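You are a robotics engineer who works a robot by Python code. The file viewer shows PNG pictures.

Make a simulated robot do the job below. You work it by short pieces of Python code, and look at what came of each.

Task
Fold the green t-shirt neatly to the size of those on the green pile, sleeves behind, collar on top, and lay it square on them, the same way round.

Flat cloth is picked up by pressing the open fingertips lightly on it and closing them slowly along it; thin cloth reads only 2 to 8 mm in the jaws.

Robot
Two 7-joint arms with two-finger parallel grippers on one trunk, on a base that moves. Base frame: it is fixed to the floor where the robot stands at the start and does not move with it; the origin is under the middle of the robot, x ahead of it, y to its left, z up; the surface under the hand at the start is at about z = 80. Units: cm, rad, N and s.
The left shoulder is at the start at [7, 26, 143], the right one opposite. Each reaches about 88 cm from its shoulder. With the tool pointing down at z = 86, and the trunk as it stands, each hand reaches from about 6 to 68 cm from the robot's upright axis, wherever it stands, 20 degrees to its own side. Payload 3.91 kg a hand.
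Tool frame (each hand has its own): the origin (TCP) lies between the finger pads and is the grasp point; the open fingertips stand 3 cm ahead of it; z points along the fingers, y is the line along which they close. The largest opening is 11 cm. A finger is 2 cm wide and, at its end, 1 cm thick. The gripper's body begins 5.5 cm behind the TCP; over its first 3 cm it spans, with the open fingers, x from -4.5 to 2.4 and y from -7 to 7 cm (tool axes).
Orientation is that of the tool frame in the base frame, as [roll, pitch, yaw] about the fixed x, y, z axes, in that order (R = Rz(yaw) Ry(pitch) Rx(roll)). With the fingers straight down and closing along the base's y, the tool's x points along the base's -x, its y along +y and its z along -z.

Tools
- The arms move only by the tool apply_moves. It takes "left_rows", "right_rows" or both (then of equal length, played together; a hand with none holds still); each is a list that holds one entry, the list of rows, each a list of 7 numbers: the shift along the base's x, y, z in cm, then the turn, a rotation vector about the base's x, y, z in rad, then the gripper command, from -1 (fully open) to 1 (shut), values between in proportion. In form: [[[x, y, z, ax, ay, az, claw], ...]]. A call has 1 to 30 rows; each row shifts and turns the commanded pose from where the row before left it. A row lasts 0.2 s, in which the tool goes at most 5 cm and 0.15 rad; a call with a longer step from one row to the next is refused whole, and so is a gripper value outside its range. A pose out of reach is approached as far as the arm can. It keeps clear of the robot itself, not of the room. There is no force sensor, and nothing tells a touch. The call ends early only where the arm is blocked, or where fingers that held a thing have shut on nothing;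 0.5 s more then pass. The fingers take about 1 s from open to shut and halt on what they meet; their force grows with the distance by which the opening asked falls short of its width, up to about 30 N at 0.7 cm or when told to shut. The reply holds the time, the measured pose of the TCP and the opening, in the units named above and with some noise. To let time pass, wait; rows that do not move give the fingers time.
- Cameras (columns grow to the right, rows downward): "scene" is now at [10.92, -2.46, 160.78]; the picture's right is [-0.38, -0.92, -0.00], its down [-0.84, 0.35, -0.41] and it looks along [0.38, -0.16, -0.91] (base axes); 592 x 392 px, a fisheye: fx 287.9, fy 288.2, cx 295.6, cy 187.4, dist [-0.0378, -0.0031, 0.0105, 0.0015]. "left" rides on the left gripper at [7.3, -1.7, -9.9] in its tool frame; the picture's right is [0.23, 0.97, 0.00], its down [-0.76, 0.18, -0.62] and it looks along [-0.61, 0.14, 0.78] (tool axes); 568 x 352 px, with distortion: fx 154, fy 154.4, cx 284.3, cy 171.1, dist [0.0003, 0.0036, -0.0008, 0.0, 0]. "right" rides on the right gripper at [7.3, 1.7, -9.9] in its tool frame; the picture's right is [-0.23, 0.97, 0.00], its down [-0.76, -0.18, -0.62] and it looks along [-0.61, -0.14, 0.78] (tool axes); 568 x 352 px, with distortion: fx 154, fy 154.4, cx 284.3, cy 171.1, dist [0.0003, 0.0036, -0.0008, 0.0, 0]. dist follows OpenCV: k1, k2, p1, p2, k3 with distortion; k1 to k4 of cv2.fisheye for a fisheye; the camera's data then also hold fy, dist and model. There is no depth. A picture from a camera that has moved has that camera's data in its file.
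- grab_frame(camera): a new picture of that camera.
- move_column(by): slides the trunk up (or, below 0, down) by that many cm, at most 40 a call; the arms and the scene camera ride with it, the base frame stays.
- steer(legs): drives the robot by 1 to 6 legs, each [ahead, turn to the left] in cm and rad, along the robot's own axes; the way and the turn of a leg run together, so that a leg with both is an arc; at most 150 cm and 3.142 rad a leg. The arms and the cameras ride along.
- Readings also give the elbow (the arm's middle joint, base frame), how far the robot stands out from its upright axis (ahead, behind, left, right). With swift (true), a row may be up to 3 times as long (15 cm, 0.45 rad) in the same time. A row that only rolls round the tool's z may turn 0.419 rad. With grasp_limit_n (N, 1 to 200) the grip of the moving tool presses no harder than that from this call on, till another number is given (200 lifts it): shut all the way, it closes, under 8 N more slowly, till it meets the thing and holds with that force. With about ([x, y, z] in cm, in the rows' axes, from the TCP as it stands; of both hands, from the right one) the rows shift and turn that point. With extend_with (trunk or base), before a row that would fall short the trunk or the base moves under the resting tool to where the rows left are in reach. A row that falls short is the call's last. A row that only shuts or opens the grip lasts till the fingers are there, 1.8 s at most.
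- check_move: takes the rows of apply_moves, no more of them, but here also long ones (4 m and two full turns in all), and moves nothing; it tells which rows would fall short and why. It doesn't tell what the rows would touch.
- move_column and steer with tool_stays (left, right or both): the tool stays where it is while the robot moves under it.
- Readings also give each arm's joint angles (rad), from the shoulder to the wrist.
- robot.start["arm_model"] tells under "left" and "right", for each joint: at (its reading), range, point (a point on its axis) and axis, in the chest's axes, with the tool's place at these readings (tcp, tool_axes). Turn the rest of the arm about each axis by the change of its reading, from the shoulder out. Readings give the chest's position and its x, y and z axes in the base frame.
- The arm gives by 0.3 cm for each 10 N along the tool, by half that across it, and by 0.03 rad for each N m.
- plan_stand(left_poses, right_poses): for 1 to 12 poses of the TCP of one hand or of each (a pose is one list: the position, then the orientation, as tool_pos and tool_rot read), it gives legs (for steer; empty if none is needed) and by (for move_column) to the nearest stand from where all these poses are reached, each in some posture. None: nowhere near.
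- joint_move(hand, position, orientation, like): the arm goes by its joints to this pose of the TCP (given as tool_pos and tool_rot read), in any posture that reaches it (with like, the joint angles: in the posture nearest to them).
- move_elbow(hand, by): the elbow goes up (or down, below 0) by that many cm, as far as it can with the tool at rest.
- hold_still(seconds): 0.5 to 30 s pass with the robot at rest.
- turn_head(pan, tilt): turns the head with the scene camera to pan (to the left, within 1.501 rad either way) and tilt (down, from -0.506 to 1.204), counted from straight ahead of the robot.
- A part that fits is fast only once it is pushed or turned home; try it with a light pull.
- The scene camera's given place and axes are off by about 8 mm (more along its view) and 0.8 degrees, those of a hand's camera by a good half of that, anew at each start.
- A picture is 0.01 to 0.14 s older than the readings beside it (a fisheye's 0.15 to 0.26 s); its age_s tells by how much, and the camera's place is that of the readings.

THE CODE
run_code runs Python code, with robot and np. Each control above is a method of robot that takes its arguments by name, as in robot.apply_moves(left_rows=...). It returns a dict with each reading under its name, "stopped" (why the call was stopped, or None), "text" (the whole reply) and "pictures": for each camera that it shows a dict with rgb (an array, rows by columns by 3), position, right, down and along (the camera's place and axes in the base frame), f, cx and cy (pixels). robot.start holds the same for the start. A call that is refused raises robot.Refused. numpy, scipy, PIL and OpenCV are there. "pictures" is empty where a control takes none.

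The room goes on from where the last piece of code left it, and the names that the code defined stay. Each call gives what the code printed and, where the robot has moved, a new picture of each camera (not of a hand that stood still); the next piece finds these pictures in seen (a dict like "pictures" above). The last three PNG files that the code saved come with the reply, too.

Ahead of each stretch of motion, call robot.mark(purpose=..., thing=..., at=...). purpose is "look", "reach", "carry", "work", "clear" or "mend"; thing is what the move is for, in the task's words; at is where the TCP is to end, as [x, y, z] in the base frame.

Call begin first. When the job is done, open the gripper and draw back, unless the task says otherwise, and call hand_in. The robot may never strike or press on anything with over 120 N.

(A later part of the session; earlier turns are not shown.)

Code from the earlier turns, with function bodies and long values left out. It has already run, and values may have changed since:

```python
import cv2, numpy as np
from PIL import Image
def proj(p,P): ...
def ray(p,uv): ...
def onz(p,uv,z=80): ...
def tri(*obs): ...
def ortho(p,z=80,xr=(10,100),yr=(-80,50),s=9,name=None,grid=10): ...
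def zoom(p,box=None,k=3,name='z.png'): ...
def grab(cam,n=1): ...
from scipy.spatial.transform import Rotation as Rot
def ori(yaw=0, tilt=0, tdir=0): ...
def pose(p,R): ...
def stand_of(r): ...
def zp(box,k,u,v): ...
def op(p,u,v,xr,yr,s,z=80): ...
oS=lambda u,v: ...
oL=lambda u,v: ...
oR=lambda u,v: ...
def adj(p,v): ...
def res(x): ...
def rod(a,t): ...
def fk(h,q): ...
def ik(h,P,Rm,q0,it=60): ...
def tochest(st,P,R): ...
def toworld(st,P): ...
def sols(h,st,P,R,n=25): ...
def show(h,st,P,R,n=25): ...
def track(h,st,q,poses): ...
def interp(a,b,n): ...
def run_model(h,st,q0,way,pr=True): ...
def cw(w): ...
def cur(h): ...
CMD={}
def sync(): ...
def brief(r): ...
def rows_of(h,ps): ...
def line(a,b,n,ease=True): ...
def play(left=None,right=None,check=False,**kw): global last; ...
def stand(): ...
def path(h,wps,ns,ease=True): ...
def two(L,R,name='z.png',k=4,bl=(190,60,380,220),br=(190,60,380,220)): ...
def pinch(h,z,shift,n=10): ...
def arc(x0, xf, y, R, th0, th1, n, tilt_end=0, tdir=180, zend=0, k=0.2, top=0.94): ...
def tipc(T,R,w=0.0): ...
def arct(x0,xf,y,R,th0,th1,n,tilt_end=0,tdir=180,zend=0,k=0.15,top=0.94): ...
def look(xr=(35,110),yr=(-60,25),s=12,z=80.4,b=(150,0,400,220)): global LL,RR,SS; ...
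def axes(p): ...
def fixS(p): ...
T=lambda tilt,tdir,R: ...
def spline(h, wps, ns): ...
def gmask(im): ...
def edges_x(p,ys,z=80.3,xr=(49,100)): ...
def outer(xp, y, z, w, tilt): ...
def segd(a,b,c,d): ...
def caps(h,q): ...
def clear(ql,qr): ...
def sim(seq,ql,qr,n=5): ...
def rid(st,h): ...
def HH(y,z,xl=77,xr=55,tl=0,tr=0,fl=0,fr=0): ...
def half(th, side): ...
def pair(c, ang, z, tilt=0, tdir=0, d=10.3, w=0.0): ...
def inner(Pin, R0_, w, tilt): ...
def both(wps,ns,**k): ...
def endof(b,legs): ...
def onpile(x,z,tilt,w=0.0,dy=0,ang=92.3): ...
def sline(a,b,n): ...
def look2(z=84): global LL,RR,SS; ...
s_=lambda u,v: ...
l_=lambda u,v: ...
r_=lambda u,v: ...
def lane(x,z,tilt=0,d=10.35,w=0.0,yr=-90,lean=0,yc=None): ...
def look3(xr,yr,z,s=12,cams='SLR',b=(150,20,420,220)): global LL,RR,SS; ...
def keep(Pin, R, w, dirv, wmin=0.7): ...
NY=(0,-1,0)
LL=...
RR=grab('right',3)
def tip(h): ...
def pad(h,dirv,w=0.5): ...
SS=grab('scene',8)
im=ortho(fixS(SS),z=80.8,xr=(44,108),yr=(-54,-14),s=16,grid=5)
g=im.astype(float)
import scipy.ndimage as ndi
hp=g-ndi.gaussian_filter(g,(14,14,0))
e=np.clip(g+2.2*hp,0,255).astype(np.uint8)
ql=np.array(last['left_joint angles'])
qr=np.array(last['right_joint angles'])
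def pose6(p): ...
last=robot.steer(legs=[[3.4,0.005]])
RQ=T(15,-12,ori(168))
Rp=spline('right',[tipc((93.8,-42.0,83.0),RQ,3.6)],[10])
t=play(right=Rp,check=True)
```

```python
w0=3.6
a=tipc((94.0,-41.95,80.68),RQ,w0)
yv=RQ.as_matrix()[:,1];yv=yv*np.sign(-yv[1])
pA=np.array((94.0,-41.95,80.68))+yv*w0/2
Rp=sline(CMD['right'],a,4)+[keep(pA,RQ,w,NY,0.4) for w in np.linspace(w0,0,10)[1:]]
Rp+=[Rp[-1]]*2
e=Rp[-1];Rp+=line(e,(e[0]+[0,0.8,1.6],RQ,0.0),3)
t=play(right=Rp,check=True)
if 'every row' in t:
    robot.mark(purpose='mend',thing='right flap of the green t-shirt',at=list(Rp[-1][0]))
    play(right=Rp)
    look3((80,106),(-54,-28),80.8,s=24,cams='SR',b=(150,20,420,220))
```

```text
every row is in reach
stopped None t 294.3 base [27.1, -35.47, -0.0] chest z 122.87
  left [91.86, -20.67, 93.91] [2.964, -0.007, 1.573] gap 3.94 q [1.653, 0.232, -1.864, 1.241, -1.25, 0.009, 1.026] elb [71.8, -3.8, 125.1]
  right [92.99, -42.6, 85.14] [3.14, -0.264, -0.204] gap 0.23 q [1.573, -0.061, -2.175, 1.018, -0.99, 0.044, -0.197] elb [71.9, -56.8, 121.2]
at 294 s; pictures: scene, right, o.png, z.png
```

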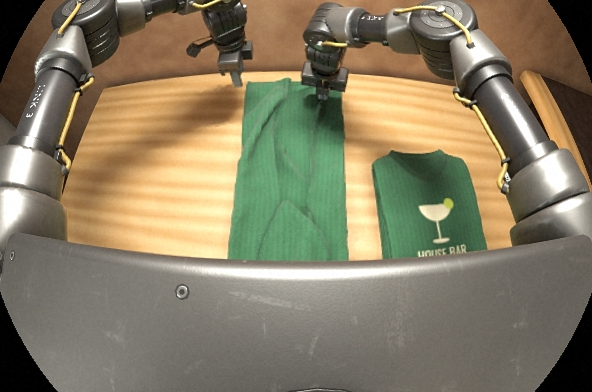

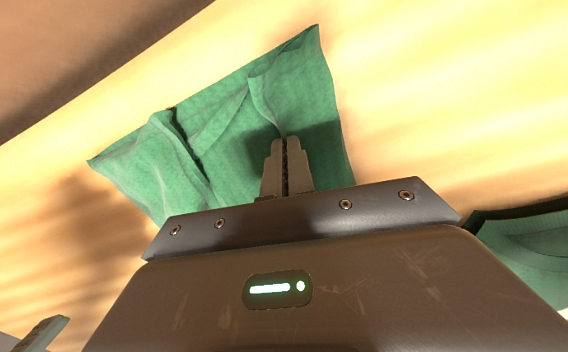

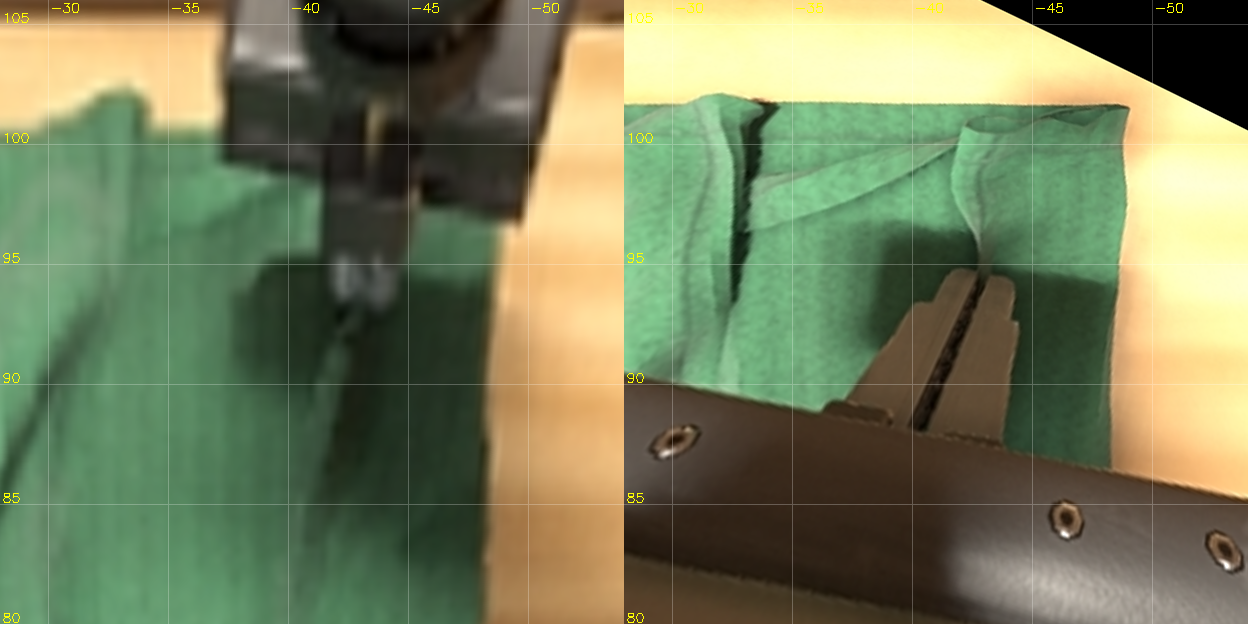

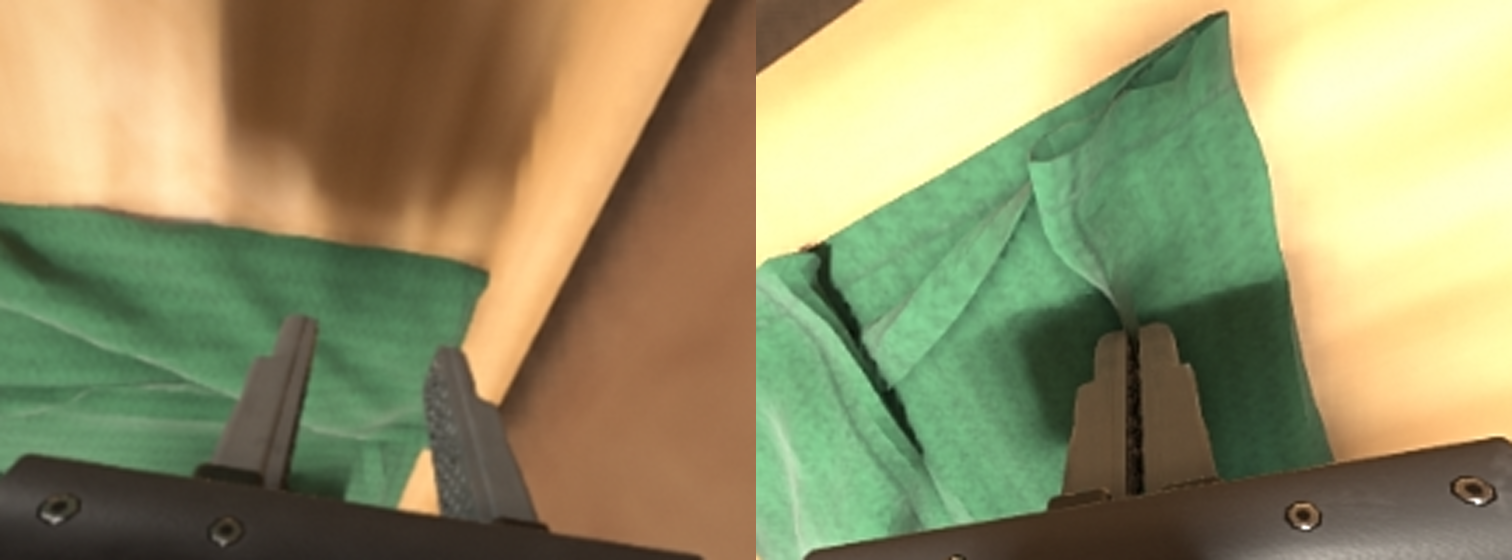

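```python
Rp=spline('right',[tipc((94.3,-39.5,83.0),RQ),tipc((94.6,-36.5,82.0),T(18,-18,ori(168)))],[4,4])
t=play(right=Rp,check=True)
if 'every row' in t:
    robot.mark(purpose='mend',thing='right flap of the green t-shirt',at=list(Rp[-1][0]))
    play(right=Rp)
    look3((55,106),(-54,-16),80.8,s=17,cams='SR',b=(150,20,420,220))
```

```text
every row is in reach
stopped None t 296.6 base [27.1, -35.47, -0.0] chest z 122.87
  left [91.85, -20.69, 93.92] [2.964, -0.007, 1.573] gap 3.94 q [1.653, 0.232, -1.864, 1.241, -1.25, 0.009, 1.026] elb [71.8, -3.8, 125.1]
  right [93.77, -36.29, 84.9] [3.107, -0.314, -0.202] gap 0.23 q [1.513, -0.284, -2.229, 0.723, -1.031, 0.11, -0.218] elb [69.8, -48.7, 118.9]
at 297 s; pictures: scene, right, o.png, z.png
```

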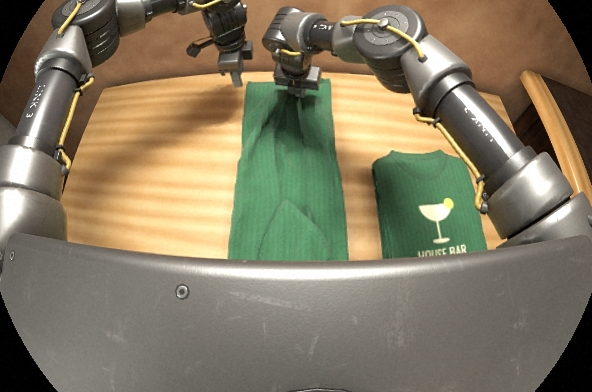

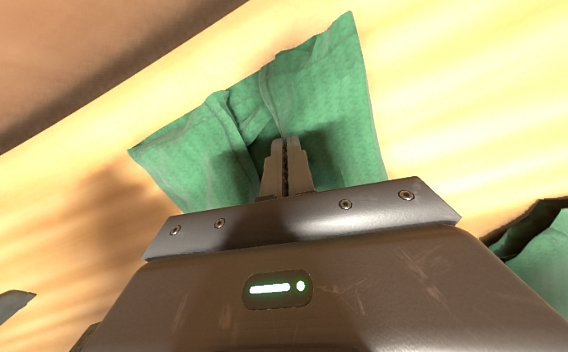

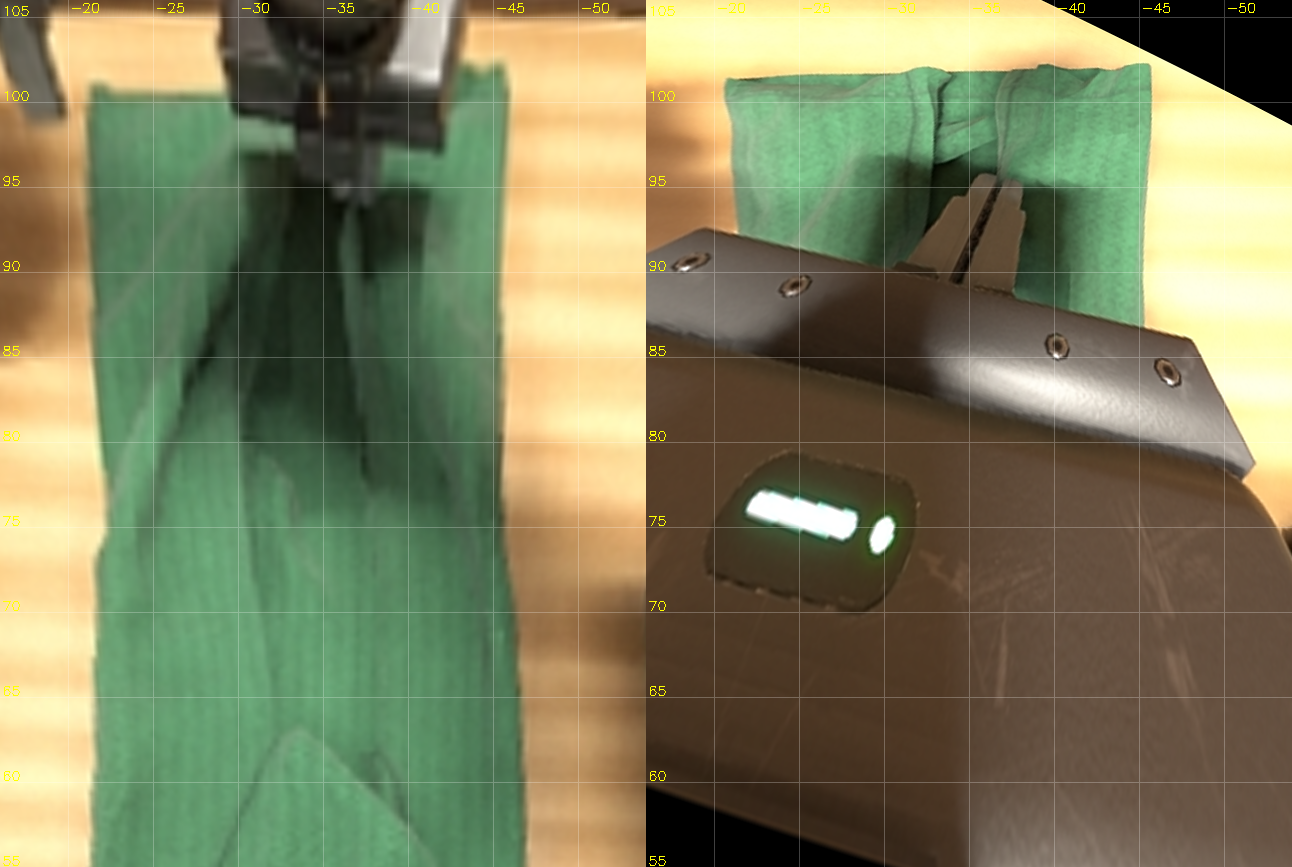

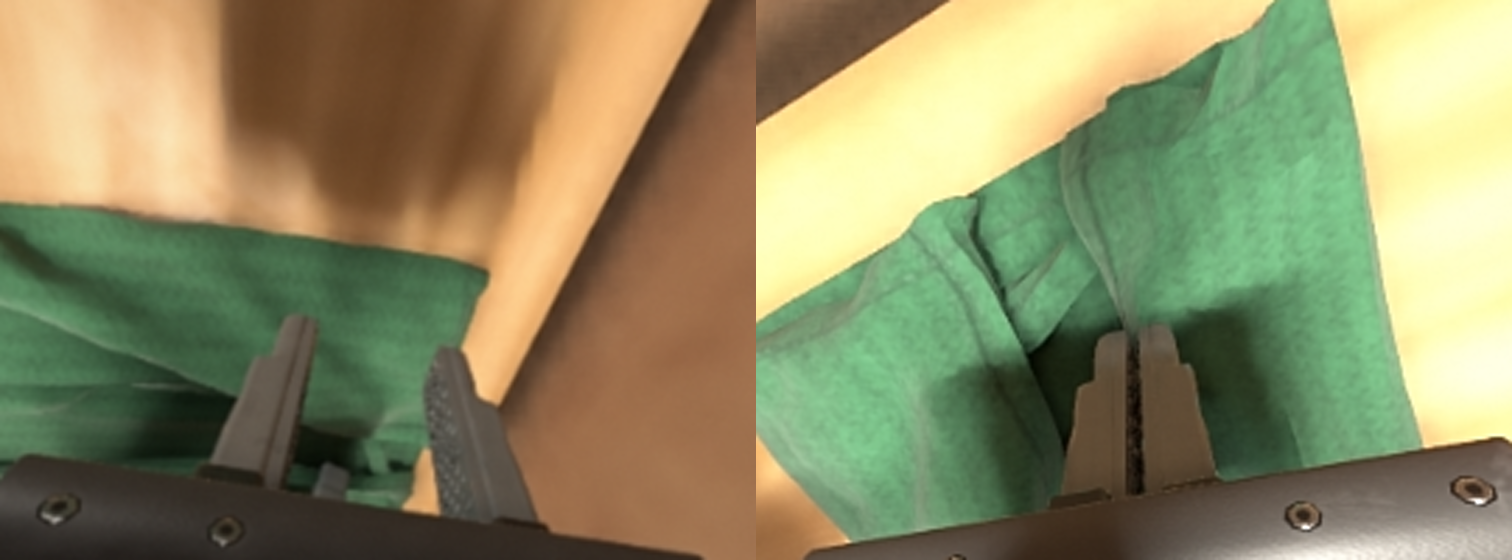

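```python
RQ2=CMD['right'][1]
pA=pad('right',NY,0.4)
Rrel=[keep(pA+np.array(d),RQ2,w,NY,0.4) for d,w in zip([(0,0.1,-0.1),(0,0.4,-0.3),(0,0.8,-0.3),(0,1.0,0.3)],[1.2,2.4,2.8,2.8])]
def hands(x,z,yl,yr,w=0.0,tilt=0,lean=12):
    return tipc((x,yl,z),T(tilt,0,T(lean,-90,ori(-90))),w),tipc((x,yr,z),T(tilt,0,T(lean,90,ori(90))),w)
C0=dict(CMD);CMD['right']=Rrel[-1]
hl,hr=hands(95.6,83.2,-25.4,-41.6,4.6,2)
r2=spline('right',[tipc((94,-37,85.5),T(16,-10,ori(160)),3.2),tipc((94.5,-41.5,85.5),T(8,45,ori(115)),4.4),hr],[3,5,5])
CMD.update(C0)
Rp=Rrel+r2
Lp=[CMD['left']]*7+spline('left',[hl],[10])
t=play(left=Lp,right=Rp,check=True)
dl,dr=hands(95.6,80.35,-25.4,-41.6,4.6,2)
t=play(left=Lp+[dl],right=Rp+[dr],check=True)
ql=np.array(last['left_joint angles']);qr=np.array(last['right_joint angles'])
st=stand()
sim([(st,CMD['left'],CMD['right']),(st,Lp[11],Rp[11]),(st,hl,hr),(st,dl,dr),(st,)+hands(96.8,80.35,-25.4,-41.6,4.6,2),(st,)+hands(99,80.35,-25.4,-41.6,4.6,2,16)],ql,qr);
```

```text
every row is in reach
every row is in reach
[ 27 -35   0 -20] [ 92 -21  94] err 0.0 0.0 clr [ 2.2 23.9] L [ 1.7  0.2 -1.9  1.2 -1.2  0.   1. ] R [ 1.5 -0.3 -2.2  0.7 -1.   0.1 -0.2] ez 125 119
[ 27 -35   0 -20] [ 94 -23  90] err 0.0 0.0 clr [ 3.3 24.3] L [ 1.6  0.1 -1.9  1.  -1.2  0.2  0.9] R [ 1.5 -0.1 -1.9  0.7 -1.2  0.2  0.3] ez 122 120
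[ 27 -35   0 -20] [ 95 -25  86] err 0.0 0.0 clr [ 9.7 24.6] L [ 1.5 -0.  -2.   0.5 -1.1  0.5  0.7] R [ 1.4 -0.2 -2.1  0.3 -1.1  0.6  0.7] ez 118 116
[ 27 -35   0 -20] [ 95 -25  83] err 0.0 0.0 clr [10.7 24.2] L [ 1.4 -0.1 -2.1  0.4 -1.   0.5  0.7] R [ 1.4 -0.2 -2.3  0.3 -1.   0.7  0.8] ez 116 115
[ 27 -35   0 -20] [ 97 -25  83] err 0.0 0.0 clr [10. 24.] L [ 1.4 -0.1 -2.3  0.3 -0.9  0.8  0.8] R [ 1.4 -0.2 -2.5  0.3 -0.8  0.9  1. ] ez 115 114
[ 27 -35   0 -20] [ 99 -25  83] err 0.5 1.1 clr [11.  24.2] L [ 1.4 -0.1 -2.5  0.3 -0.6  0.9  1.1] R [ 1.4 -0.2 -2.5  0.4 -0.5  0.9  1.2] ez 114 115
at 297 s; pictures: scene
```

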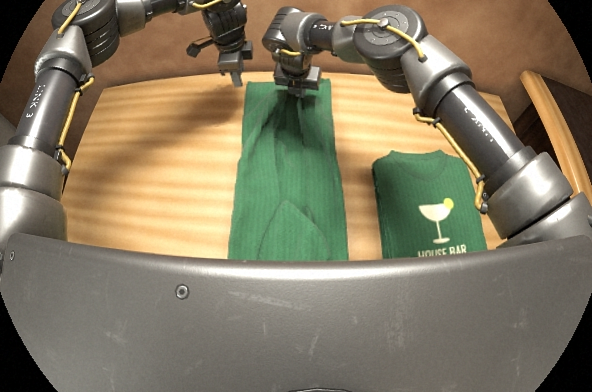

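```python
def hp(c,z,ang=0,d=7.0,w=0.0,tilt=0,lean=12):
    # two hands about centre c; ang = azimuth of the shirt's long axis
    Rz=Rot.from_euler('z',ang,degrees=True);u=Rz.apply([0,1,0])
    RLh=Rz*T(tilt,0,T(lean,-90,ori(-90)));RRh=Rz*T(tilt,0,T(lean,90,ori(90)))
    c=np.array([c[0],c[1],z],float)
    return tipc(c+d*u,RLh,w),tipc(c-d*u,RRh,w)
def pile(x,z,tilt,**k): return hp((x,-68.6+0.04*(x-42.3)),z,2.3,tilt=tilt,**k)
A=stand();yc=-33.5
seq=[(A,CMD['left'],CMD['right']),(A,hl,hr),(A,dl,dr),(A,)+hp((93.5,yc),80.4,d=8.1),(A,)+hp((78,yc),101.3,d=8.1,tilt=8)]
B=(9.1,-35.47,0,A[3]);B2=(9.1,-35.47,0,-10)
seq+=[(B,)+hp((60,yc),101.3,d=8.1,tilt=8),(B,)+hp((52,yc),92,d=8.1,tilt=12),(B,)+hp((46,yc),82.5,d=8.1,tilt=15),(B,)+hp((44,yc),88,d=8.1,tilt=15),(B,)+hp((58,yc),95,d=8.1,tilt=5)]
q1=sim(seq,ql,qr)
for C,D in[((10,-50,12,-10),(10,-50,-15,-10)),((9,-52,14,-10),(9,-52,-14,-10)),((9,-47,10,-10),(9,-47,-20,-10))]:
    print('-----')
    def rel(S0,S1,p):
        a=np.radians(S1[2]-S0[2]);Rz=Rot.from_euler('z',a)
        return (Rz.apply(p[0]-[S0[0],S0[1],S0[3]])+[S1[0],S1[1],S1[3]],Rz*p[1],p[2])
    l,r=seq[-1][1:]
    s2=[(C,rel(B,C,l),rel(B,C,r)),(C,)+hp((67.5,yc),80.5,tilt=-6),(C,)+hp((64.5,yc),80.7,tilt=0),(C,)+hp((64,yc),100,tilt=10),(C,)+hp((68,yc-3),117,ang=12,tilt=25)]
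    l,r=s2[-1][1:]
    s2+=[(D,rel(C,D,l),rel(C,D,r)),(D,)+pile(81,116,28),(D,)+pile(70,108,26),(D,)+pile(55,98,25),(D,)+pile(46,86,28),(D,)+pile(41,88,28)]
    sim(s2,*q1)
```

```text
[ 27 -35   0 -20] [ 92 -21  94] err 0.0 0.0 clr [ 2.2 23.9] L [ 1.7  0.2 -1.9  1.2 -1.2  0.   1. ] R [ 1.5 -0.3 -2.2  0.7 -1.   0.1 -0.2] ez 125 119
[ 27 -35   0 -20] [ 95 -25  86] err 0.0 0.0 clr [ 3.2 23.2] L [ 1.5 -0.  -2.   0.5 -1.1  0.5  0.7] R [ 1.4 -0.2 -2.2  0.2 -1.1  0.7  0.7] ez 118 115
[ 27 -35   0 -20] [ 95 -25  83] err 0.0 0.0 clr [10.4 23.8] L [ 1.4 -0.1 -2.1  0.4 -1.   0.5  0.7] R [ 1.4 -0.2 -2.3  0.2 -1.   0.7  0.8] ez 116 114
[ 27 -35   0 -20] [ 94 -25  83] err 0.0 0.0 clr [10.5 23.1] L [ 1.4  0.  -2.   0.6 -1.1  0.4  0.7] R [ 1.4 -0.3 -2.1  0.1 -1.1  0.7  0.6] ez 116 113
[ 27 -35   0 -20] [ 78 -25 104] err 0.0 19.1 clr [ 7.3 22.3] L [ 1.7  0.4 -1.5  1.9 -1.4  0.   1.5] R [ 1.6 -0.4 -2.5  0.1 -1.4  1.2  0.5] ez 128 122
[  9 -35   0 -20] [ 60 -25 104] err 0.0 19.1 clr [10.7 23.2] L [ 1.7  0.4 -1.5  1.9 -1.4  0.   1.5] R [ 1.6 -0.4 -2.5  0.1 -1.4  1.2  0.5] ez 128 122
[  9 -35   0 -20] [ 51 -25  95] err 0.0 23.2 clr [11.5 18.5] L [ 1.5  0.4 -1.6  2.3 -1.4 -0.3  1.8] R [ 1.4 -0.4 -1.9  0.1 -1.4  0.5  0.4] ez 121 117
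[  9 -35   0 -20] [ 45 -25  85] err 0.0 25.5 clr [ 9.1 12.3] L [ 1.3  0.4 -1.8  2.3 -1.4 -0.7  1.9] R [ 1.2 -0.4 -1.2  0.1 -1.4 -0.4  0.4] ez 112 113
[  9 -35   0 -20] [ 43 -25  91] err 1.1 29.9 clr [10.2 11. ] L [ 1.5  0.3 -1.8  2.5 -1.4 -0.6  2.2] R [ 1.3 -0.4 -0.8  0.1 -1.4 -0.8  0.3] ez 119 116
[  9 -35   0 -20] [ 58 -25  98] err 0.0 27.8 clr [ 9.2 13.3] L [ 1.6  0.4 -1.6  2.  -1.3 -0.   1.5] R [ 1.5 -0.4 -2.5  0.1 -1.4  1.2  0.5] ez 125 118
-----
[ 10 -50  12 -10] [ 55 -29 108] err 0.0 17.0 clr [10.4 22.8] L [ 1.6  0.4 -1.6  2.  -1.3 -0.   1.5] R [ 1.5 -0.4 -2.5  0.1 -1.4  1.2  0.5] ez 135 128
[ 10 -50  12 -10] [ 68 -26  83] err 0.0 13.7 clr [ 4.6 18.9] L [ 1.2 -0.1 -2.3  0.3 -0.9  0.7  0.6] R [ 1.1 -0.4 -2.3  0.1 -1.   0.7  1. ] ez 119 117
[ 10 -50  12 -10] [ 64 -26  84] err 0.0 5.0 clr [ 5.6 19. ] L [ 1.2  0.2 -1.6  0.9 -1.1 -0.   0.4] R [ 1.1 -0.4 -1.9  0.1 -1.1  0.3  0.8] ez 118 118
[ 10 -50  12 -10] [ 63 -26 103] err 0.0 11.8 clr [ 2.5 20.1] L [ 1.4  0.4 -1.4  1.6 -1.4 -0.2  0.9] R [ 1.5 -0.4 -1.3  0.1 -1.4 -0.2  0.6] ez 127 131
[ 10 -50  12 -10] [ 65 -29 120] err 0.0 14.1 clr [ 2.1 22.4] L [ 1.8  0.4 -1.5  1.8 -1.4 -0.2  1.4] R [ 1.8 -0.4 -2.2  0.1 -1.4  0.8  0.5] ez 140 139
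code7:24: RuntimeWarning: divide by zero encountered in scalar divide
  dq*=min(1,0.4/np.abs(dq).max());q=np.clip(q+dq,lo+0.03,hi-0.03)
[ 10 -50 -15 -10] [ 69 -57 120] err 0.0 15.4 clr [ 6.6 22.4] L [ 1.8  0.4 -1.5  1.8 -1.4 -0.2  1.4] R [ 1.8 -0.4 -2.2  0.1 -1.4  0.8  0.5] ez 140 139
[ 10 -50 -15 -10] [ 79 -59 119] err 0.0 11.6 clr [ 3.3 22.1] L [ 1.8  0.2 -1.6  1.3 -1.3 -0.3  1.3] R [ 1.7 -0.4 -2.5  0.1 -1.1  1.1  0.4] ez 140 136
[ 10 -50 -15 -10] [ 68 -60 111] err 0.0 12.4 clr [ 3.6 22.4] L [ 1.6  0.2 -1.6  1.7 -1.4 -0.4  1.7] R [ 1.7 -0.4 -2.1  0.1 -1.4  0.7  0.2] ez 135 135
[ 10 -50 -15 -10] [ 53 -61 101] err 0.0 22.2 clr [ 0.3 17. ] L [ 1.6 -0.  -1.9  2.  -1.4 -0.6  2.4] R [ 1.4 -0.4 -2.2  0.1 -1.4  0.7  0.1] ez 132 127
[ 10 -50 -15 -10] [ 44 -61  89] err 0.0 28.4 clr [0.1 7.8] L [ 1.3 -0.4 -2.3  1.9 -1.4 -0.8  2.7] R [ 1.2 -0.4 -2.   0.1 -1.4  0.3  0.1] ez 123 120
[ 10 -50 -15 -10] [ 39 -61  91] err 3.2 31.7 clr [1.8 5.9] L [ 1.4 -0.4 -2.2  2.  -1.4 -0.8  2.8] R [ 1.2 -0.4 -2.   0.1 -1.4  0.4  0.1] ez 124 119
-----
[  9 -52  14 -10] [ 54 -30 108] err 0.0 17.0 clr [10.4 22.8] L [ 1.6  0.4 -1.6  2.  -1.3 -0.   1.5] R [ 1.5 -0.4 -2.5  0.1 -1.4  1.2  0.5] ez 135 128
[  9 -52  14 -10] [ 68 -26  83] err 0.7 13.5 clr [ 4.6 18.9] L [ 1.3 -0.2 -2.5  0.3 -0.7  0.9  0.8] R [ 1.1 -0.4 -2.4  0.1 -0.9  0.8  1.1] ez 119 117
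[  9 -52  14 -10] [ 64 -26  84] err 0.0 4.4 clr [ 4.6 18.9] L [ 1.3  0.1 -2.1  0.8 -0.9  0.3  0.6] R [ 1.1 -0.4 -2.   0.1 -1.1  0.4  0.8] ez 122 118
[  9 -52  14 -10] [ 63 -26 103] err 0.0 10.9 clr [ 2.8 20.1] L [ 1.6  0.4 -1.9  1.5 -1.   0.1  0.9] R [ 1.5 -0.4 -1.4  0.1 -1.4 -0.2  0.6] ez 134 131
[  9 -52  14 -10] [ 65 -29 120] err 0.0 13.2 clr [ 2.3 22.4] L [ 1.9  0.4 -1.7  1.7 -1.2 -0.1  1.3] R [ 1.8 -0.4 -2.2  0.1 -1.4  0.7  0.5] ez 144 139
[  9 -52 -14 -10] [ 69 -58 120] err 0.0 14.6 clr [ 5.8 22.4] L [ 1.9  0.4 -1.7  1.7 -1.2 -0.1  1.3] R [ 1.8 -0.4 -2.2  0.1 -1.4  0.7  0.5] ez 144 139
[  9 -52 -14 -10] [ 79 -59 119] err 0.0 10.9 clr [ 4.1 22.1] L [ 1.9  0.2 -1.8  1.3 -1.2 -0.1  1.3] R [ 1.7 -0.4 -2.5  0.1 -1.1  1.1  0.5] ez 143 136
[  9 -52 -14 -10] [ 68 -60 111] err 0.0 11.8 clr [ 4.3 22.5] L [ 1.8  0.2 -1.8  1.7 -1.2 -0.3  1.7] R [ 1.7 -0.4 -2.1  0.1 -1.4  0.6  0.2] ez 139 135
[  9 -52 -14 -10] [ 53 -61 101] err 0.0 21.6 clr [ 1.6 17.6] L [ 1.6  0.  -1.9  2.1 -1.4 -0.6  2.3] R [ 1.4 -0.4 -2.1  0.1 -1.4  0.6  0.1] ez 133 127
[  9 -52 -14 -10] [ 44 -61  89] err 0.0 27.2 clr [1.2 8.4] L [ 1.3 -0.3 -2.3  1.9 -1.4 -0.9  2.7] R [ 1.1 -0.4 -2.2  0.1 -1.2  0.5  0.2] ez 123 117
[  9 -52 -14 -10] [ 39 -61  91] err 2.6 31.0 clr [1.9 5.7] L [ 1.4 -0.4 -2.3  2.  -1.4 -0.8  2.8] R [ 1.1 -0.4 -2.2  0.1 -1.3  0.5  0.2] ez 125 117
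-----
[  9 -47  10 -10] [ 55 -28 108] err 0.0 17.0 clr [10.4 22.8] L [ 1.6  0.4 -1.6  2.  -1.3 -0.   1.5] R [ 1.5 -0.4 -2.5  0.1 -1.4  1.2  0.5] ez 135 128
[  9 -47  10 -10] [ 68 -26  83] err 0.0 13.6 clr [ 3.9 18.9] L [ 1.2 -0.2 -2.3  0.3 -0.9  0.7  0.6] R [ 1.1 -0.4 -2.4  0.1 -1.   0.8  1. ] ez 119 117
[  9 -47  10 -10] [ 64 -26  84] err 0.0 5.1 clr [ 4.8 18.9] L [ 1.2  0.2 -1.6  0.9 -1.1 -0.1  0.5] R [ 1.1 -0.4 -2.1  0.1 -1.1  0.4  0.8] ez 118 117
[  9 -47  10 -10] [ 63 -26 103] err 0.0 11.8 clr [ 2.7 20.1] L [ 1.4  0.4 -1.4  1.5 -1.4 -0.2  0.9] R [ 1.5 -0.4 -1.5  0.1 -1.4 -0.   0.6] ez 127 131
[  9 -47  10 -10] [ 65 -29 120] err 0.0 13.8 clr [ 3.8 22.5] L [ 1.8  0.3 -1.5  1.8 -1.4 -0.2  1.4] R [ 1.8 -0.4 -2.3  0.1 -1.4  0.9  0.4] ez 140 138
[  9 -47 -20 -10] [ 67 -60 120] err 0.0 15.3 clr [ 6.5 22.5] L [ 1.8  0.3 -1.5  1.8 -1.4 -0.2  1.4] R [ 1.8 -0.4 -2.3  0.1 -1.4  0.9  0.4] ez 141 138
[  9 -47 -20 -10] [ 79 -59 119] err 0.0 10.9 clr [ 5.6 22. ] L [ 1.8  0.2 -1.6  1.3 -1.3 -0.3  1.3] R [ 1.7 -0.3 -2.   0.1 -1.1  0.6  0.2] ez 140 137
[  9 -47 -20 -10] [ 68 -60 111] err 0.0 7.3 clr [ 9.3 24.7] L [ 1.6  0.2 -1.6  1.7 -1.4 -0.4  1.8] R [ 1.6 -0.2 -1.1  0.1 -1.4 -0.1 -0.3] ez 136 135
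[  9 -47 -20 -10] [ 53 -61 101] err 0.0 17.6 clr [11.4 18.6] L [ 1.6 -0.  -1.9  2.  -1.4 -0.6  2.4] R [ 1.4 -0.1 -1.   0.1 -1.4 -0.3 -0.5] ez 133 128
[  9 -47 -20 -10] [ 44 -61  89] err 0.0 21.7 clr [12.5  9.8] L [ 1.4 -0.3 -2.2  1.9 -1.4 -0.8  2.7] R [ 1.   0.1 -0.7  0.1 -1.3 -0.2 -0.9] ez 124 116
[  9 -47 -20 -10] [ 39 -61  91] err 2.6 25.2 clr [14.   7.2] L [ 1.4 -0.4 -2.2  1.9 -1.4 -0.7  2.8] R [ 1.   0.2 -0.6  0.1 -1.4 -0.2 -1.1] ez 125 115
at 297 s; pictures: none, as the robot has not moved
```

```python
hl,hr=hands(95.0,83.2,-25.4,-41.6,4.6,3,14);dl,dr=hands(95.0,80.35,-25.4,-41.6,4.6,3,14)
seq=[(A,CMD['left'],CMD['right']),(A,hl,hr),(A,dl,dr),(A,)+hp((93,yc),80.4,d=8.1,tilt=3,lean=14),(A,)+hp((78,yc),101.3,d=8.1,tilt=8)]
B=(8.1,-35.47,0,A[3])
seq+=[(B,)+hp((59,yc),101.3,d=8.1,tilt=8),(B,)+hp((52,yc),92,d=8.1,tilt=12),(B,)+hp((46,yc),82.5,d=8.1,tilt=15),(B,)+hp((44.5,yc),87,d=8.1,tilt=15),(B,)+hp((58,yc),95,d=8.1,tilt=5)]
q1=sim(seq,ql,qr)
for C,D in[((12,-50,12,-12),(12,-50,-15,-4)),((11,-48,10,-12),(11,-48,-20,-4))]:
    print('-----')
    l,r=seq[-1][1:]
    C2=C[:3]+(D[3],)
    s2=[(C,rel(B,C,l),rel(B,C,r)),(C,)+hp((67.5,yc),80.5,tilt=-6),(C,)+hp((64.5,yc),80.7,tilt=0),(C,)+hp((64,yc),98,tilt=10),(C,)+hp((68,yc-3),109,ang=12,tilt=25),(C2,)+hp((68,yc-3),117,ang=12,tilt=25)]
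    l,r=s2[-1][1:]
    s2+=[(D,rel(C2,D,l),rel(C2,D,r)),(D,)+pile(81,116,28),(D,)+pile(70,108,26),(D,)+pile(55,98,25),(D,)+pile(46,86,28),(D,)+pile(41,88,28)]
    sim(s2,*q1)
print([ (np.round(j['range'],2)) for j in robot.start['arm_model']['left']['joints']] if 'joints' in robot.start['arm_model']['left'] else robot.start['arm_model']['left'].keys())
```

```text
[ 27 -35   0 -20] [ 92 -21  94] err 0.0 0.0 clr [ 2.2 23.9] L [ 1.7  0.2 -1.9  1.2 -1.2  0.   1. ] R [ 1.5 -0.3 -2.2  0.7 -1.   0.1 -0.2] ez 125 119
[ 27 -35   0 -20] [ 95 -25  86] err 0.0 0.0 clr [ 3.6 23.9] L [ 1.5  0.1 -1.9  0.7 -1.1  0.3  0.7] R [ 1.4 -0.2 -1.8  0.1 -1.2  0.4  0.4] ez 118 116
[ 27 -35   0 -20] [ 95 -25  83] err 0.0 0.0 clr [12.2 24.2] L [ 1.4  0.  -2.   0.6 -1.   0.4  0.7] R [ 1.4 -0.2 -1.9  0.2 -1.1  0.4  0.5] ez 116 114
[ 27 -35   0 -20] [ 93 -25  83] err 0.0 0.7 clr [12.  23.7] L [ 1.4  0.1 -1.9  0.8 -1.   0.2  0.8] R [ 1.3 -0.2 -1.3  0.1 -1.3 -0.1  0.1] ez 117 115
[ 27 -35   0 -20] [ 78 -25 104] err 0.0 19.1 clr [ 9.  22.9] L [ 1.7  0.4 -1.5  1.9 -1.4  0.   1.5] R [ 1.6 -0.4 -2.5  0.1 -1.4  1.2  0.5] ez 129 122
[  8 -35   0 -20] [ 59 -25 104] err 0.0 19.1 clr [10.7 23.2] L [ 1.7  0.4 -1.5  1.9 -1.4  0.   1.5] R [ 1.6 -0.4 -2.5  0.1 -1.4  1.2  0.5] ez 129 122
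[  8 -35   0 -20] [ 51 -25  95] err 0.0 22.4 clr [11.4 19.5] L [ 1.6  0.4 -1.6  2.2 -1.4 -0.3  1.8] R [ 1.4 -0.4 -2.   0.1 -1.4  0.5  0.4] ez 122 117
[  8 -35   0 -20] [ 45 -25  85] err 0.0 24.8 clr [ 8.5 13.3] L [ 1.3  0.4 -1.8  2.3 -1.4 -0.7  1.9] R [ 1.3 -0.4 -1.3  0.1 -1.4 -0.3  0.4] ez 113 113
[  8 -35   0 -20] [ 44 -25  90] err 0.0 27.1 clr [ 9.6 11.8] L [ 1.5  0.3 -1.8  2.5 -1.4 -0.6  2.1] R [ 1.4 -0.4 -1.2  0.1 -1.4 -0.3  0.3] ez 118 117
[  8 -35   0 -20] [ 58 -25  98] err 0.0 26.4 clr [ 8.8 14.8] L [ 1.6  0.4 -1.6  1.9 -1.3 -0.   1.5] R [ 1.5 -0.4 -2.5  0.1 -1.4  1.2  0.5] ez 125 118
-----
[ 12 -50  12 -12] [ 58 -29 106] err 0.0 16.1 clr [10.3 22.8] L [ 1.6  0.4 -1.6  1.9 -1.3 -0.   1.5] R [ 1.5 -0.4 -2.5  0.1 -1.4  1.2  0.5] ez 133 126
[ 12 -50  12 -12] [ 68 -26  83] err 0.0 13.4 clr [ 5.6 19.6] L [ 1.3  0.1 -2.   0.7 -1.1  0.3  0.5] R [ 1.2 -0.4 -2.1  0.1 -1.2  0.6  0.8] ez 120 116
[ 12 -50  12 -12] [ 64 -26  84] err 0.0 6.5 clr [ 5.3 19.6] L [ 1.3  0.3 -1.8  1.1 -1.   0.   0.7] R [ 1.2 -0.4 -1.8  0.1 -1.2  0.2  0.7] ez 120 117
[ 12 -50  12 -12] [ 63 -26 101] err 0.0 13.3 clr [ 1.9 20.5] L [ 1.5  0.5 -1.7  1.7 -1.2 -0.1  1. ] R [ 1.5 -0.4 -1.2  0.1 -1.4 -0.3  0.6] ez 129 129
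[ 12 -50  12 -12] [ 65 -29 112] err 0.0 15.7 clr [ 1.9 22.5] L [ 1.7  0.4 -1.6  1.9 -1.3 -0.3  1.4] R [ 1.7 -0.4 -1.8  0.1 -1.4  0.3  0.4] ez 136 134
[ 12 -50  12  -4] [ 65 -29 120] err 0.0 15.7 clr [ 5.5 22.5] L [ 1.7  0.4 -1.6  1.9 -1.3 -0.3  1.4] R [ 1.7 -0.4 -1.8  0.1 -1.4  0.3  0.4] ez 144 142
[ 12 -50 -15  -4] [ 69 -56 120] err 0.0 16.9 clr [ 5.5 22.5] L [ 1.7  0.4 -1.6  1.9 -1.3 -0.3  1.4] R [ 1.7 -0.4 -1.8  0.1 -1.4  0.3  0.4] ez 144 142
[ 12 -50 -15  -4] [ 79 -59 119] err 0.0 13.4 clr [ 3.7 22.5] L [ 1.7  0.2 -1.7  1.4 -1.3 -0.3  1.4] R [ 1.7 -0.4 -2.   0.1 -1.4  0.5  0.2] ez 143 143
[ 12 -50 -15  -4] [ 68 -60 111] err 0.0 14.4 clr [ 3.7 22.6] L [ 1.6  0.2 -1.7  1.7 -1.3 -0.5  1.8] R [ 1.6 -0.4 -2.   0.1 -1.4  0.5  0.1] ez 138 138
[ 12 -50 -15  -4] [ 53 -61 101] err 0.0 23.2 clr [ 0.3 15.1] L [ 1.4 -0.1 -2.   2.  -1.4 -0.7  2.4] R [ 1.3 -0.4 -2.1  0.1 -1.4  0.5  0.1] ez 132 130
[ 12 -50 -15  -4] [ 44 -61  89] err 0.0 27.5 clr [0.6 8.6] L [ 1.1 -0.3 -2.3  1.7 -1.4 -1.   2.5] R [ 1.  -0.4 -2.   0.1 -1.2  0.2  0.1] ez 122 119
[ 12 -50 -15  -4] [ 39 -61  91] err 2.6 31.3 clr [0.8 5.3] L [ 1.2 -0.4 -2.3  1.8 -1.4 -0.9  2.7] R [ 1.  -0.4 -2.   0.1 -1.3  0.2  0.1] ez 123 120
-----
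[ 11 -48  10 -12] [ 58 -29 106] err 0.0 16.1 clr [10.3 22.8] L [ 1.6  0.4 -1.6  1.9 -1.3 -0.   1.5] R [ 1.5 -0.4 -2.5  0.1 -1.4  1.2  0.5] ez 133 126
[ 11 -48  10 -12] [ 68 -26  83] err 0.0 13.3 clr [ 5.9 19.5] L [ 1.3  0.1 -1.9  0.7 -1.1  0.3  0.6] R [ 1.2 -0.4 -2.2  0.1 -1.1  0.6  0.8] ez 120 116
[ 11 -48  10 -12] [ 64 -26  84] err 0.0 6.1 clr [ 5.6 19.6] L [ 1.3  0.3 -1.8  1.1 -1.   0.   0.7] R [ 1.2 -0.4 -1.8  0.1 -1.2  0.2  0.7] ez 119 117
[ 11 -48  10 -12] [ 63 -26 101] err 0.0 12.8 clr [ 2.4 20.5] L [ 1.5  0.5 -1.7  1.7 -1.2 -0.1  1. ] R [ 1.5 -0.4 -1.3  0.1 -1.4 -0.2  0.6] ez 129 129
[ 11 -48  10 -12] [ 65 -29 112] err 0.0 15.1 clr [ 2.4 22.5] L [ 1.7  0.4 -1.6  1.9 -1.3 -0.3  1.5] R [ 1.7 -0.4 -1.9  0.1 -1.4  0.4  0.4] ez 136 134
[ 11 -48  10  -4] [ 65 -29 120] err 0.0 15.1 clr [ 5.7 22.5] L [ 1.7  0.4 -1.6  1.9 -1.3 -0.3  1.5] R [ 1.7 -0.4 -1.9  0.1 -1.4  0.4  0.4] ez 144 142
[ 11 -48 -20  -4] [ 67 -59 120] err 0.0 16.5 clr [ 5.8 22.5] L [ 1.7  0.4 -1.6  1.9 -1.3 -0.3  1.5] R [ 1.7 -0.4 -1.9  0.1 -1.4  0.4  0.4] ez 144 142
[ 11 -48 -20  -4] [ 79 -59 119] err 0.0 12.4 clr [ 5.5 22.4] L [ 1.7  0.3 -1.7  1.4 -1.3 -0.3  1.4] R [ 1.6 -0.4 -2.2  0.1 -1.   0.8  0.4] ez 143 139
[ 11 -48 -20  -4] [ 68 -60 111] err 0.0 11.1 clr [ 5.7 22.7] L [ 1.6  0.2 -1.7  1.7 -1.4 -0.5  1.8] R [ 1.5 -0.4 -2.3  0.1 -1.2  0.8  0.2] ez 138 135
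[ 11 -48 -20  -4] [ 53 -61 101] err 0.0 20.6 clr [ 0.8 16.4] L [ 1.4 -0.  -2.   2.  -1.4 -0.7  2.4] R [ 1.3 -0.4 -2.3  0.1 -1.3  0.8  0.1] ez 133 128
[ 11 -48 -20  -4] [ 44 -61  89] err 0.0 25.4 clr [-0.1 10.1] L [ 1.1 -0.3 -2.2  1.7 -1.4 -0.9  2.6] R [ 1.  -0.4 -2.4  0.1 -1.   0.7  0.2] ez 123 119
[ 11 -48 -20  -4] [ 39 -61  91] err 2.2 29.2 clr [0.5 6.2] L [ 1.2 -0.4 -2.3  1.8 -1.4 -0.9  2.7] R [ 1.  -0.4 -2.4  0.1 -1.1  0.7  0.1] ez 124 119
dict_keys(['at', 'range', 'point', 'axis', 'slides', 'tcp', 'tool_axes'])
at 297 s; pictures: none, as the robot has not moved
```

```python
print(np.round(robot.start['arm_model']['left']['range'],2).tolist())
hl,hr=hands(93.6,83.2,-25.4,-41.8,4.2,4,15);dl,dr=hands(93.9,80.35,-25.4,-41.8,4.2,3,15)
mid=tipc((92.3,-41.5,86),T(12,30,ori(125)),4.2)
seq=[(A,CMD['left'],CMD['right']),(A,CMD['left'],mid),(A,hl,hr),(A,dl,dr),(A,)+hp((92,yc),80.4,d=8.2,tilt=3,lean=15),(A,)+hp((78,yc),101.3,d=8.2,tilt=8)]
seq+=[(B,)+hp((59,yc),101.3,d=8.2,tilt=8),(B,)+hp((52,yc),92,d=8.2,tilt=12),(B,)+hp((47,yc),82.5,d=8.2,tilt=15),(B,)+hp((45.5,yc),87,d=8.2,tilt=15),(B,)+hp((58,yc),95,d=8.2,tilt=5)]
q1=sim(seq,ql,qr)
for C,D in[((12,-50,12,-12),(12,-50,-15,-4)),((11,-48,10,-12),(11,-48,-20,-4))]:
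    print('-----')
    l,r=seq[-1][1:]
    C2=C[:3]+(D[3],)
    s2=[(C,rel(B,C,l),rel(B,C,r)),(C,)+hp((67.5,yc),80.5,tilt=-6),(C,)+hp((64.5,yc),80.7,tilt=0),(C,)+hp((64,yc),98,tilt=10),(C,)+hp((68,yc-3),109,ang=12,tilt=25),(C2,)+hp((68,yc-3),117,ang=12,tilt=25)]
    l,r=s2[-1][1:]
    s2+=[(D,rel(C2,D,l),rel(C2,D,r)),(D,)+pile(81,116,28),(D,)+pile(70,108,26),(D,)+pile(55,98,25),(D,)+pile(46,86,28),(D,)+pile(41,88,28)]
    sim(s2,*q1)
```

```text
[[-1.15, 2.97], [-0.4, 2.57], [-2.57, 2.57], [0.03, 2.51], [-1.47, 1.47], [-2.01, 2.01], [-3.0, 3.0]]
[ 27 -35   0 -20] [ 92 -21  94] err 0.0 0.0 clr [ 2.2 23.9] L [ 1.7  0.2 -1.9  1.2 -1.2  0.   1. ] R [ 1.5 -0.3 -2.2  0.7 -1.   0.1 -0.2] ez 125 119
[ 27 -35   0 -20] [ 92 -21  94] err 0.0 0.0 clr [ 3.8 24.8] L [ 1.7  0.2 -1.9  1.2 -1.2  0.   1. ] R [ 1.5  0.1 -1.8  1.1 -1.1 -0.   0.4] ez 125 121
[ 27 -35   0 -20] [ 93 -25  86] err 0.0 0.0 clr [10.7 26.6] L [ 1.5  0.2 -1.9  0.9 -1.   0.2  0.8] R [ 1.4  0.1 -1.7  0.8 -1.1  0.2  0.7] ez 118 117
[ 27 -35   0 -20] [ 94 -25  83] err 0.0 0.0 clr [12.8 25.8] L [ 1.4  0.1 -1.9  0.8 -1.   0.3  0.7] R [ 1.4 -0.  -1.8  0.6 -1.1  0.2  0.6] ez 116 115
[ 27 -35   0 -20] [ 92 -25  83] err 0.0 0.0 clr [12.7 25.9] L [ 1.4  0.2 -1.9  0.9 -1.   0.2  0.8] R [ 1.4  0.1 -1.7  0.8 -1.1  0.1  0.7] ez 117 115
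[ 27 -35   0 -20] [ 78 -25 104] err 0.0 0.0 clr [11.6 26.9] L [ 1.7  0.4 -1.6  1.9 -1.4  0.1  1.5] R [ 1.7  0.3 -1.5  1.9 -1.4  0.   1.6] ez 129 128
[  8 -35   0 -20] [ 59 -25 104] err 0.0 0.0 clr [11.6 26.9] L [ 1.7  0.4 -1.6  1.9 -1.4  0.1  1.5] R [ 1.7  0.3 -1.5  1.9 -1.4  0.   1.6] ez 129 128
[  8 -35   0 -20] [ 51 -25  95] err 0.0 0.0 clr [11.6 19.5] L [ 1.6  0.4 -1.7  2.2 -1.3 -0.3  1.8] R [ 1.5  0.3 -1.6  2.2 -1.4 -0.3  1.8] ez 123 121
[  8 -35   0 -20] [ 46 -25  85] err 0.0 0.0 clr [11.6 14.3] L [ 1.3  0.4 -1.8  2.3 -1.3 -0.7  1.8] R [ 1.3  0.3 -1.8  2.2 -1.4 -0.7  1.9] ez 114 113
[  8 -35   0 -20] [ 45 -25  90] err 0.0 0.0 clr [11.6 12.8] L [ 1.5  0.3 -1.8  2.4 -1.4 -0.6  2.1] R [ 1.5  0.2 -1.8  2.4 -1.4 -0.6  2.1] ez 119 118
[  8 -35   0 -20] [ 58 -25  98] err 0.0 0.0 clr [11.6 15.6] L [ 1.6  0.4 -1.6  1.9 -1.3 -0.   1.5] R [ 1.6  0.3 -1.6  1.9 -1.3 -0.   1.5] ez 125 124
-----
[ 12 -50  12 -12] [ 58 -29 106] err 0.0 0.0 clr [11.6 26.8] L [ 1.6  0.4 -1.6  1.9 -1.3 -0.   1.5] R [ 1.6  0.3 -1.6  1.9 -1.3 -0.   1.5] ez 133 132
[ 12 -50  12 -12] [ 68 -26  83] err 0.0 0.0 clr [ 9.2 24.8] L [ 1.3  0.1 -2.   0.7 -1.1  0.4  0.5] R [ 1.2  0.  -1.8  0.9 -1.1  0.1  1.1] ez 120 118
[ 12 -50  12 -12] [ 64 -26  84] err 0.0 0.0 clr [ 9.2 24.9] L [ 1.3  0.3 -1.8  1.2 -1.   0.   0.7] R [ 1.2  0.1 -1.8  1.2 -1.  -0.2  1.3] ez 120 118
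[ 12 -50  12 -12] [ 63 -26 101] err 0.0 0.0 clr [ 9.2 26.1] L [ 1.5  0.5 -1.7  1.7 -1.2 -0.1  1. ] R [ 1.5  0.2 -1.6  1.7 -1.3 -0.3  1.7] ez 130 128
[ 12 -50  12 -12] [ 65 -29 112] err 0.0 0.0 clr [ 9.1 27.3] L [ 1.7  0.4 -1.6  1.9 -1.3 -0.3  1.4] R [ 1.7  0.3 -1.6  1.9 -1.3 -0.3  1.5] ez 136 136
[ 12 -50  12  -4] [ 65 -29 120] err 0.0 0.0 clr [ 9.2 27.3] L [ 1.7  0.4 -1.6  1.9 -1.3 -0.3  1.4] R [ 1.7  0.3 -1.6  1.9 -1.3 -0.3  1.5] ez 144 144
[ 12 -50 -15  -4] [ 69 -56 120] err 0.0 0.0 clr [ 8.8 26.5] L [ 1.7  0.4 -1.6  1.9 -1.3 -0.3  1.4] R [ 1.7  0.3 -1.6  1.9 -1.3 -0.3  1.5] ez 144 144
[ 12 -50 -15  -4] [ 79 -59 119] err 0.0 0.0 clr [ 9.1 28.1] L [ 1.7  0.2 -1.7  1.4 -1.2 -0.3  1.4] R [ 1.6  0.2 -1.6  1.1 -1.   0.   0.5] ez 143 142
[ 12 -50 -15  -4] [ 68 -60 111] err 0.0 0.0 clr [ 9.2 27.6] L [ 1.6  0.2 -1.7  1.7 -1.3 -0.5  1.8] R [ 1.5  0.4 -1.6  1.6 -1.  -0.3  0.8] ez 138 136
[ 12 -50 -15  -4] [ 53 -61 101] err 0.0 0.0 clr [ 9.2 15.1] L [ 1.4 -0.1 -2.   2.  -1.4 -0.7  2.4] R [ 1.3  0.6 -1.7  2.1 -0.9 -0.6  0.8] ez 132 129
[ 12 -50 -15  -4] [ 44 -61  89] err 0.0 0.0 clr [9.  8.6] L [ 1.1 -0.3 -2.3  1.7 -1.4 -1.   2.5] R [ 0.9  0.8 -1.8  2.  -0.3 -0.8  0.2] ez 122 120
[ 12 -50 -15  -4] [ 39 -61  91] err 2.6 0.0 clr [8.9 5.3] L [ 1.2 -0.4 -2.3  1.8 -1.4 -0.9  2.7] R [ 0.8  0.9 -1.8  2.2 -0.2 -0.9  0.1] ez 123 120
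-----
[ 11 -48  10 -12] [ 58 -29 106] err 0.0 0.0 clr [11.6 26.8] L [ 1.6  0.4 -1.6  1.9 -1.3 -0.   1.5] R [ 1.6  0.3 -1.6  1.9 -1.3 -0.   1.5] ez 133 132
[ 11 -48  10 -12] [ 68 -26  83] err 0.0 0.0 clr [ 9.2 24.6] L [ 1.3  0.1 -2.   0.7 -1.1  0.4  0.6] R [ 1.3  0.  -1.8  0.9 -1.1  0.1  1.1] ez 120 119
[ 11 -48  10 -12] [ 64 -26  84] err 0.0 0.0 clr [ 9.2 24.8] L [ 1.3  0.3 -1.8  1.1 -1.   0.   0.7] R [ 1.2  0.1 -1.8  1.2 -1.  -0.2  1.2] ez 120 118
[ 11 -48  10 -12] [ 63 -26 101] err 0.0 0.0 clr [ 9.2 26.2] L [ 1.5  0.5 -1.7  1.7 -1.2 -0.1  1. ] R [ 1.5  0.2 -1.6  1.7 -1.3 -0.3  1.6] ez 130 129
[ 11 -48  10 -12] [ 65 -29 112] err 0.0 0.0 clr [ 9.1 27.4] L [ 1.7  0.4 -1.6  1.9 -1.3 -0.3  1.5] R [ 1.7  0.3 -1.6  1.8 -1.3 -0.3  1.4] ez 136 135
[ 11 -48  10  -4] [ 65 -29 120] err 0.0 0.0 clr [ 9.2 27.4] L [ 1.7  0.4 -1.6  1.9 -1.3 -0.3  1.5] R [ 1.7  0.3 -1.6  1.8 -1.3 -0.3  1.4] ez 144 143
[ 11 -48 -20  -4] [ 67 -59 120] err 0.0 0.0 clr [ 8.7 26.4] L [ 1.7  0.4 -1.6  1.9 -1.3 -0.3  1.5] R [ 1.7  0.3 -1.6  1.8 -1.3 -0.3  1.4] ez 144 143
[ 11 -48 -20  -4] [ 79 -59 119] err 0.0 0.0 clr [ 9.  26.7] L [ 1.7  0.3 -1.7  1.4 -1.3 -0.3  1.4] R [ 1.7  0.  -1.7  0.8 -1.   0.2  0.4] ez 143 142
[ 11 -48 -20  -4] [ 68 -60 111] err 0.0 0.0 clr [ 9.2 27.5] L [ 1.6  0.2 -1.7  1.7 -1.4 -0.5  1.8] R [ 1.5  0.3 -1.6  1.4 -1.  -0.2  0.6] ez 138 137
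[ 11 -48 -20  -4] [ 53 -61 101] err 0.0 0.0 clr [ 9.2 16.4] L [ 1.4 -0.  -2.   2.  -1.4 -0.7  2.4] R [ 1.3  0.6 -1.7  1.9 -0.9 -0.5  0.7] ez 133 129
[ 11 -48 -20  -4] [ 44 -61  89] err 0.0 0.0 clr [ 9.  10.1] L [ 1.1 -0.3 -2.2  1.7 -1.4 -0.9  2.6] R [ 0.9  0.7 -1.8  1.9 -0.4 -0.7  0.2] ez 123 120
[ 11 -48 -20  -4] [ 39 -61  91] err 2.2 0.0 clr [8.9 6.2] L [ 1.2 -0.4 -2.3  1.8 -1.4 -0.9  2.7] R [ 0.9  0.8 -1.9  2.1 -0.3 -0.8  0.2] ez 124 121
at 297 s; pictures: none, as the robot has not moved
```

```python
C0=dict(CMD);CMD['right']=Rrel[-1]
r2=spline('right',[tipc((93.8,-36.8,85.3),T(17,-10,ori(162)),3.2),mid,hr],[3,5,5])
CMD.update(C0)
Rp=Rrel+r2
Lp=[CMD['left']]*7+spline('left',[hl],[10])
t=play(left=Lp,right=Rp,check=True)
if 'every row' in t:
    robot.mark(purpose='reach',thing='hem of the green t-shirt',at=list(Rp[-1][0]))
    play(left=Lp,right=Rp)
    look3((55,106),(-52,-16),80.8,s=15,cams='SLR',b=(150,20,420,220))
```

```text
every row is in reach
stopped None t 301.3 base [27.1, -35.47, -0.0] chest z 122.83
  left [93.37, -24.67, 86.12] [3.066, 0.258, 1.55] gap 4.25 q [1.47, 0.176, -1.834, 0.93, -1.047, 0.216, 0.806] elb [71.9, -5.9, 118.2]
  right [93.51, -42.71, 86.16] [-3.073, 0.26, -1.55] gap 4.25 q [1.403, 0.068, -1.637, 0.747, -1.18, 0.106, 0.672] elb [71.7, -61.1, 116.3]
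at 301 s; pictures: scene, right, left, o.png, z.png
```

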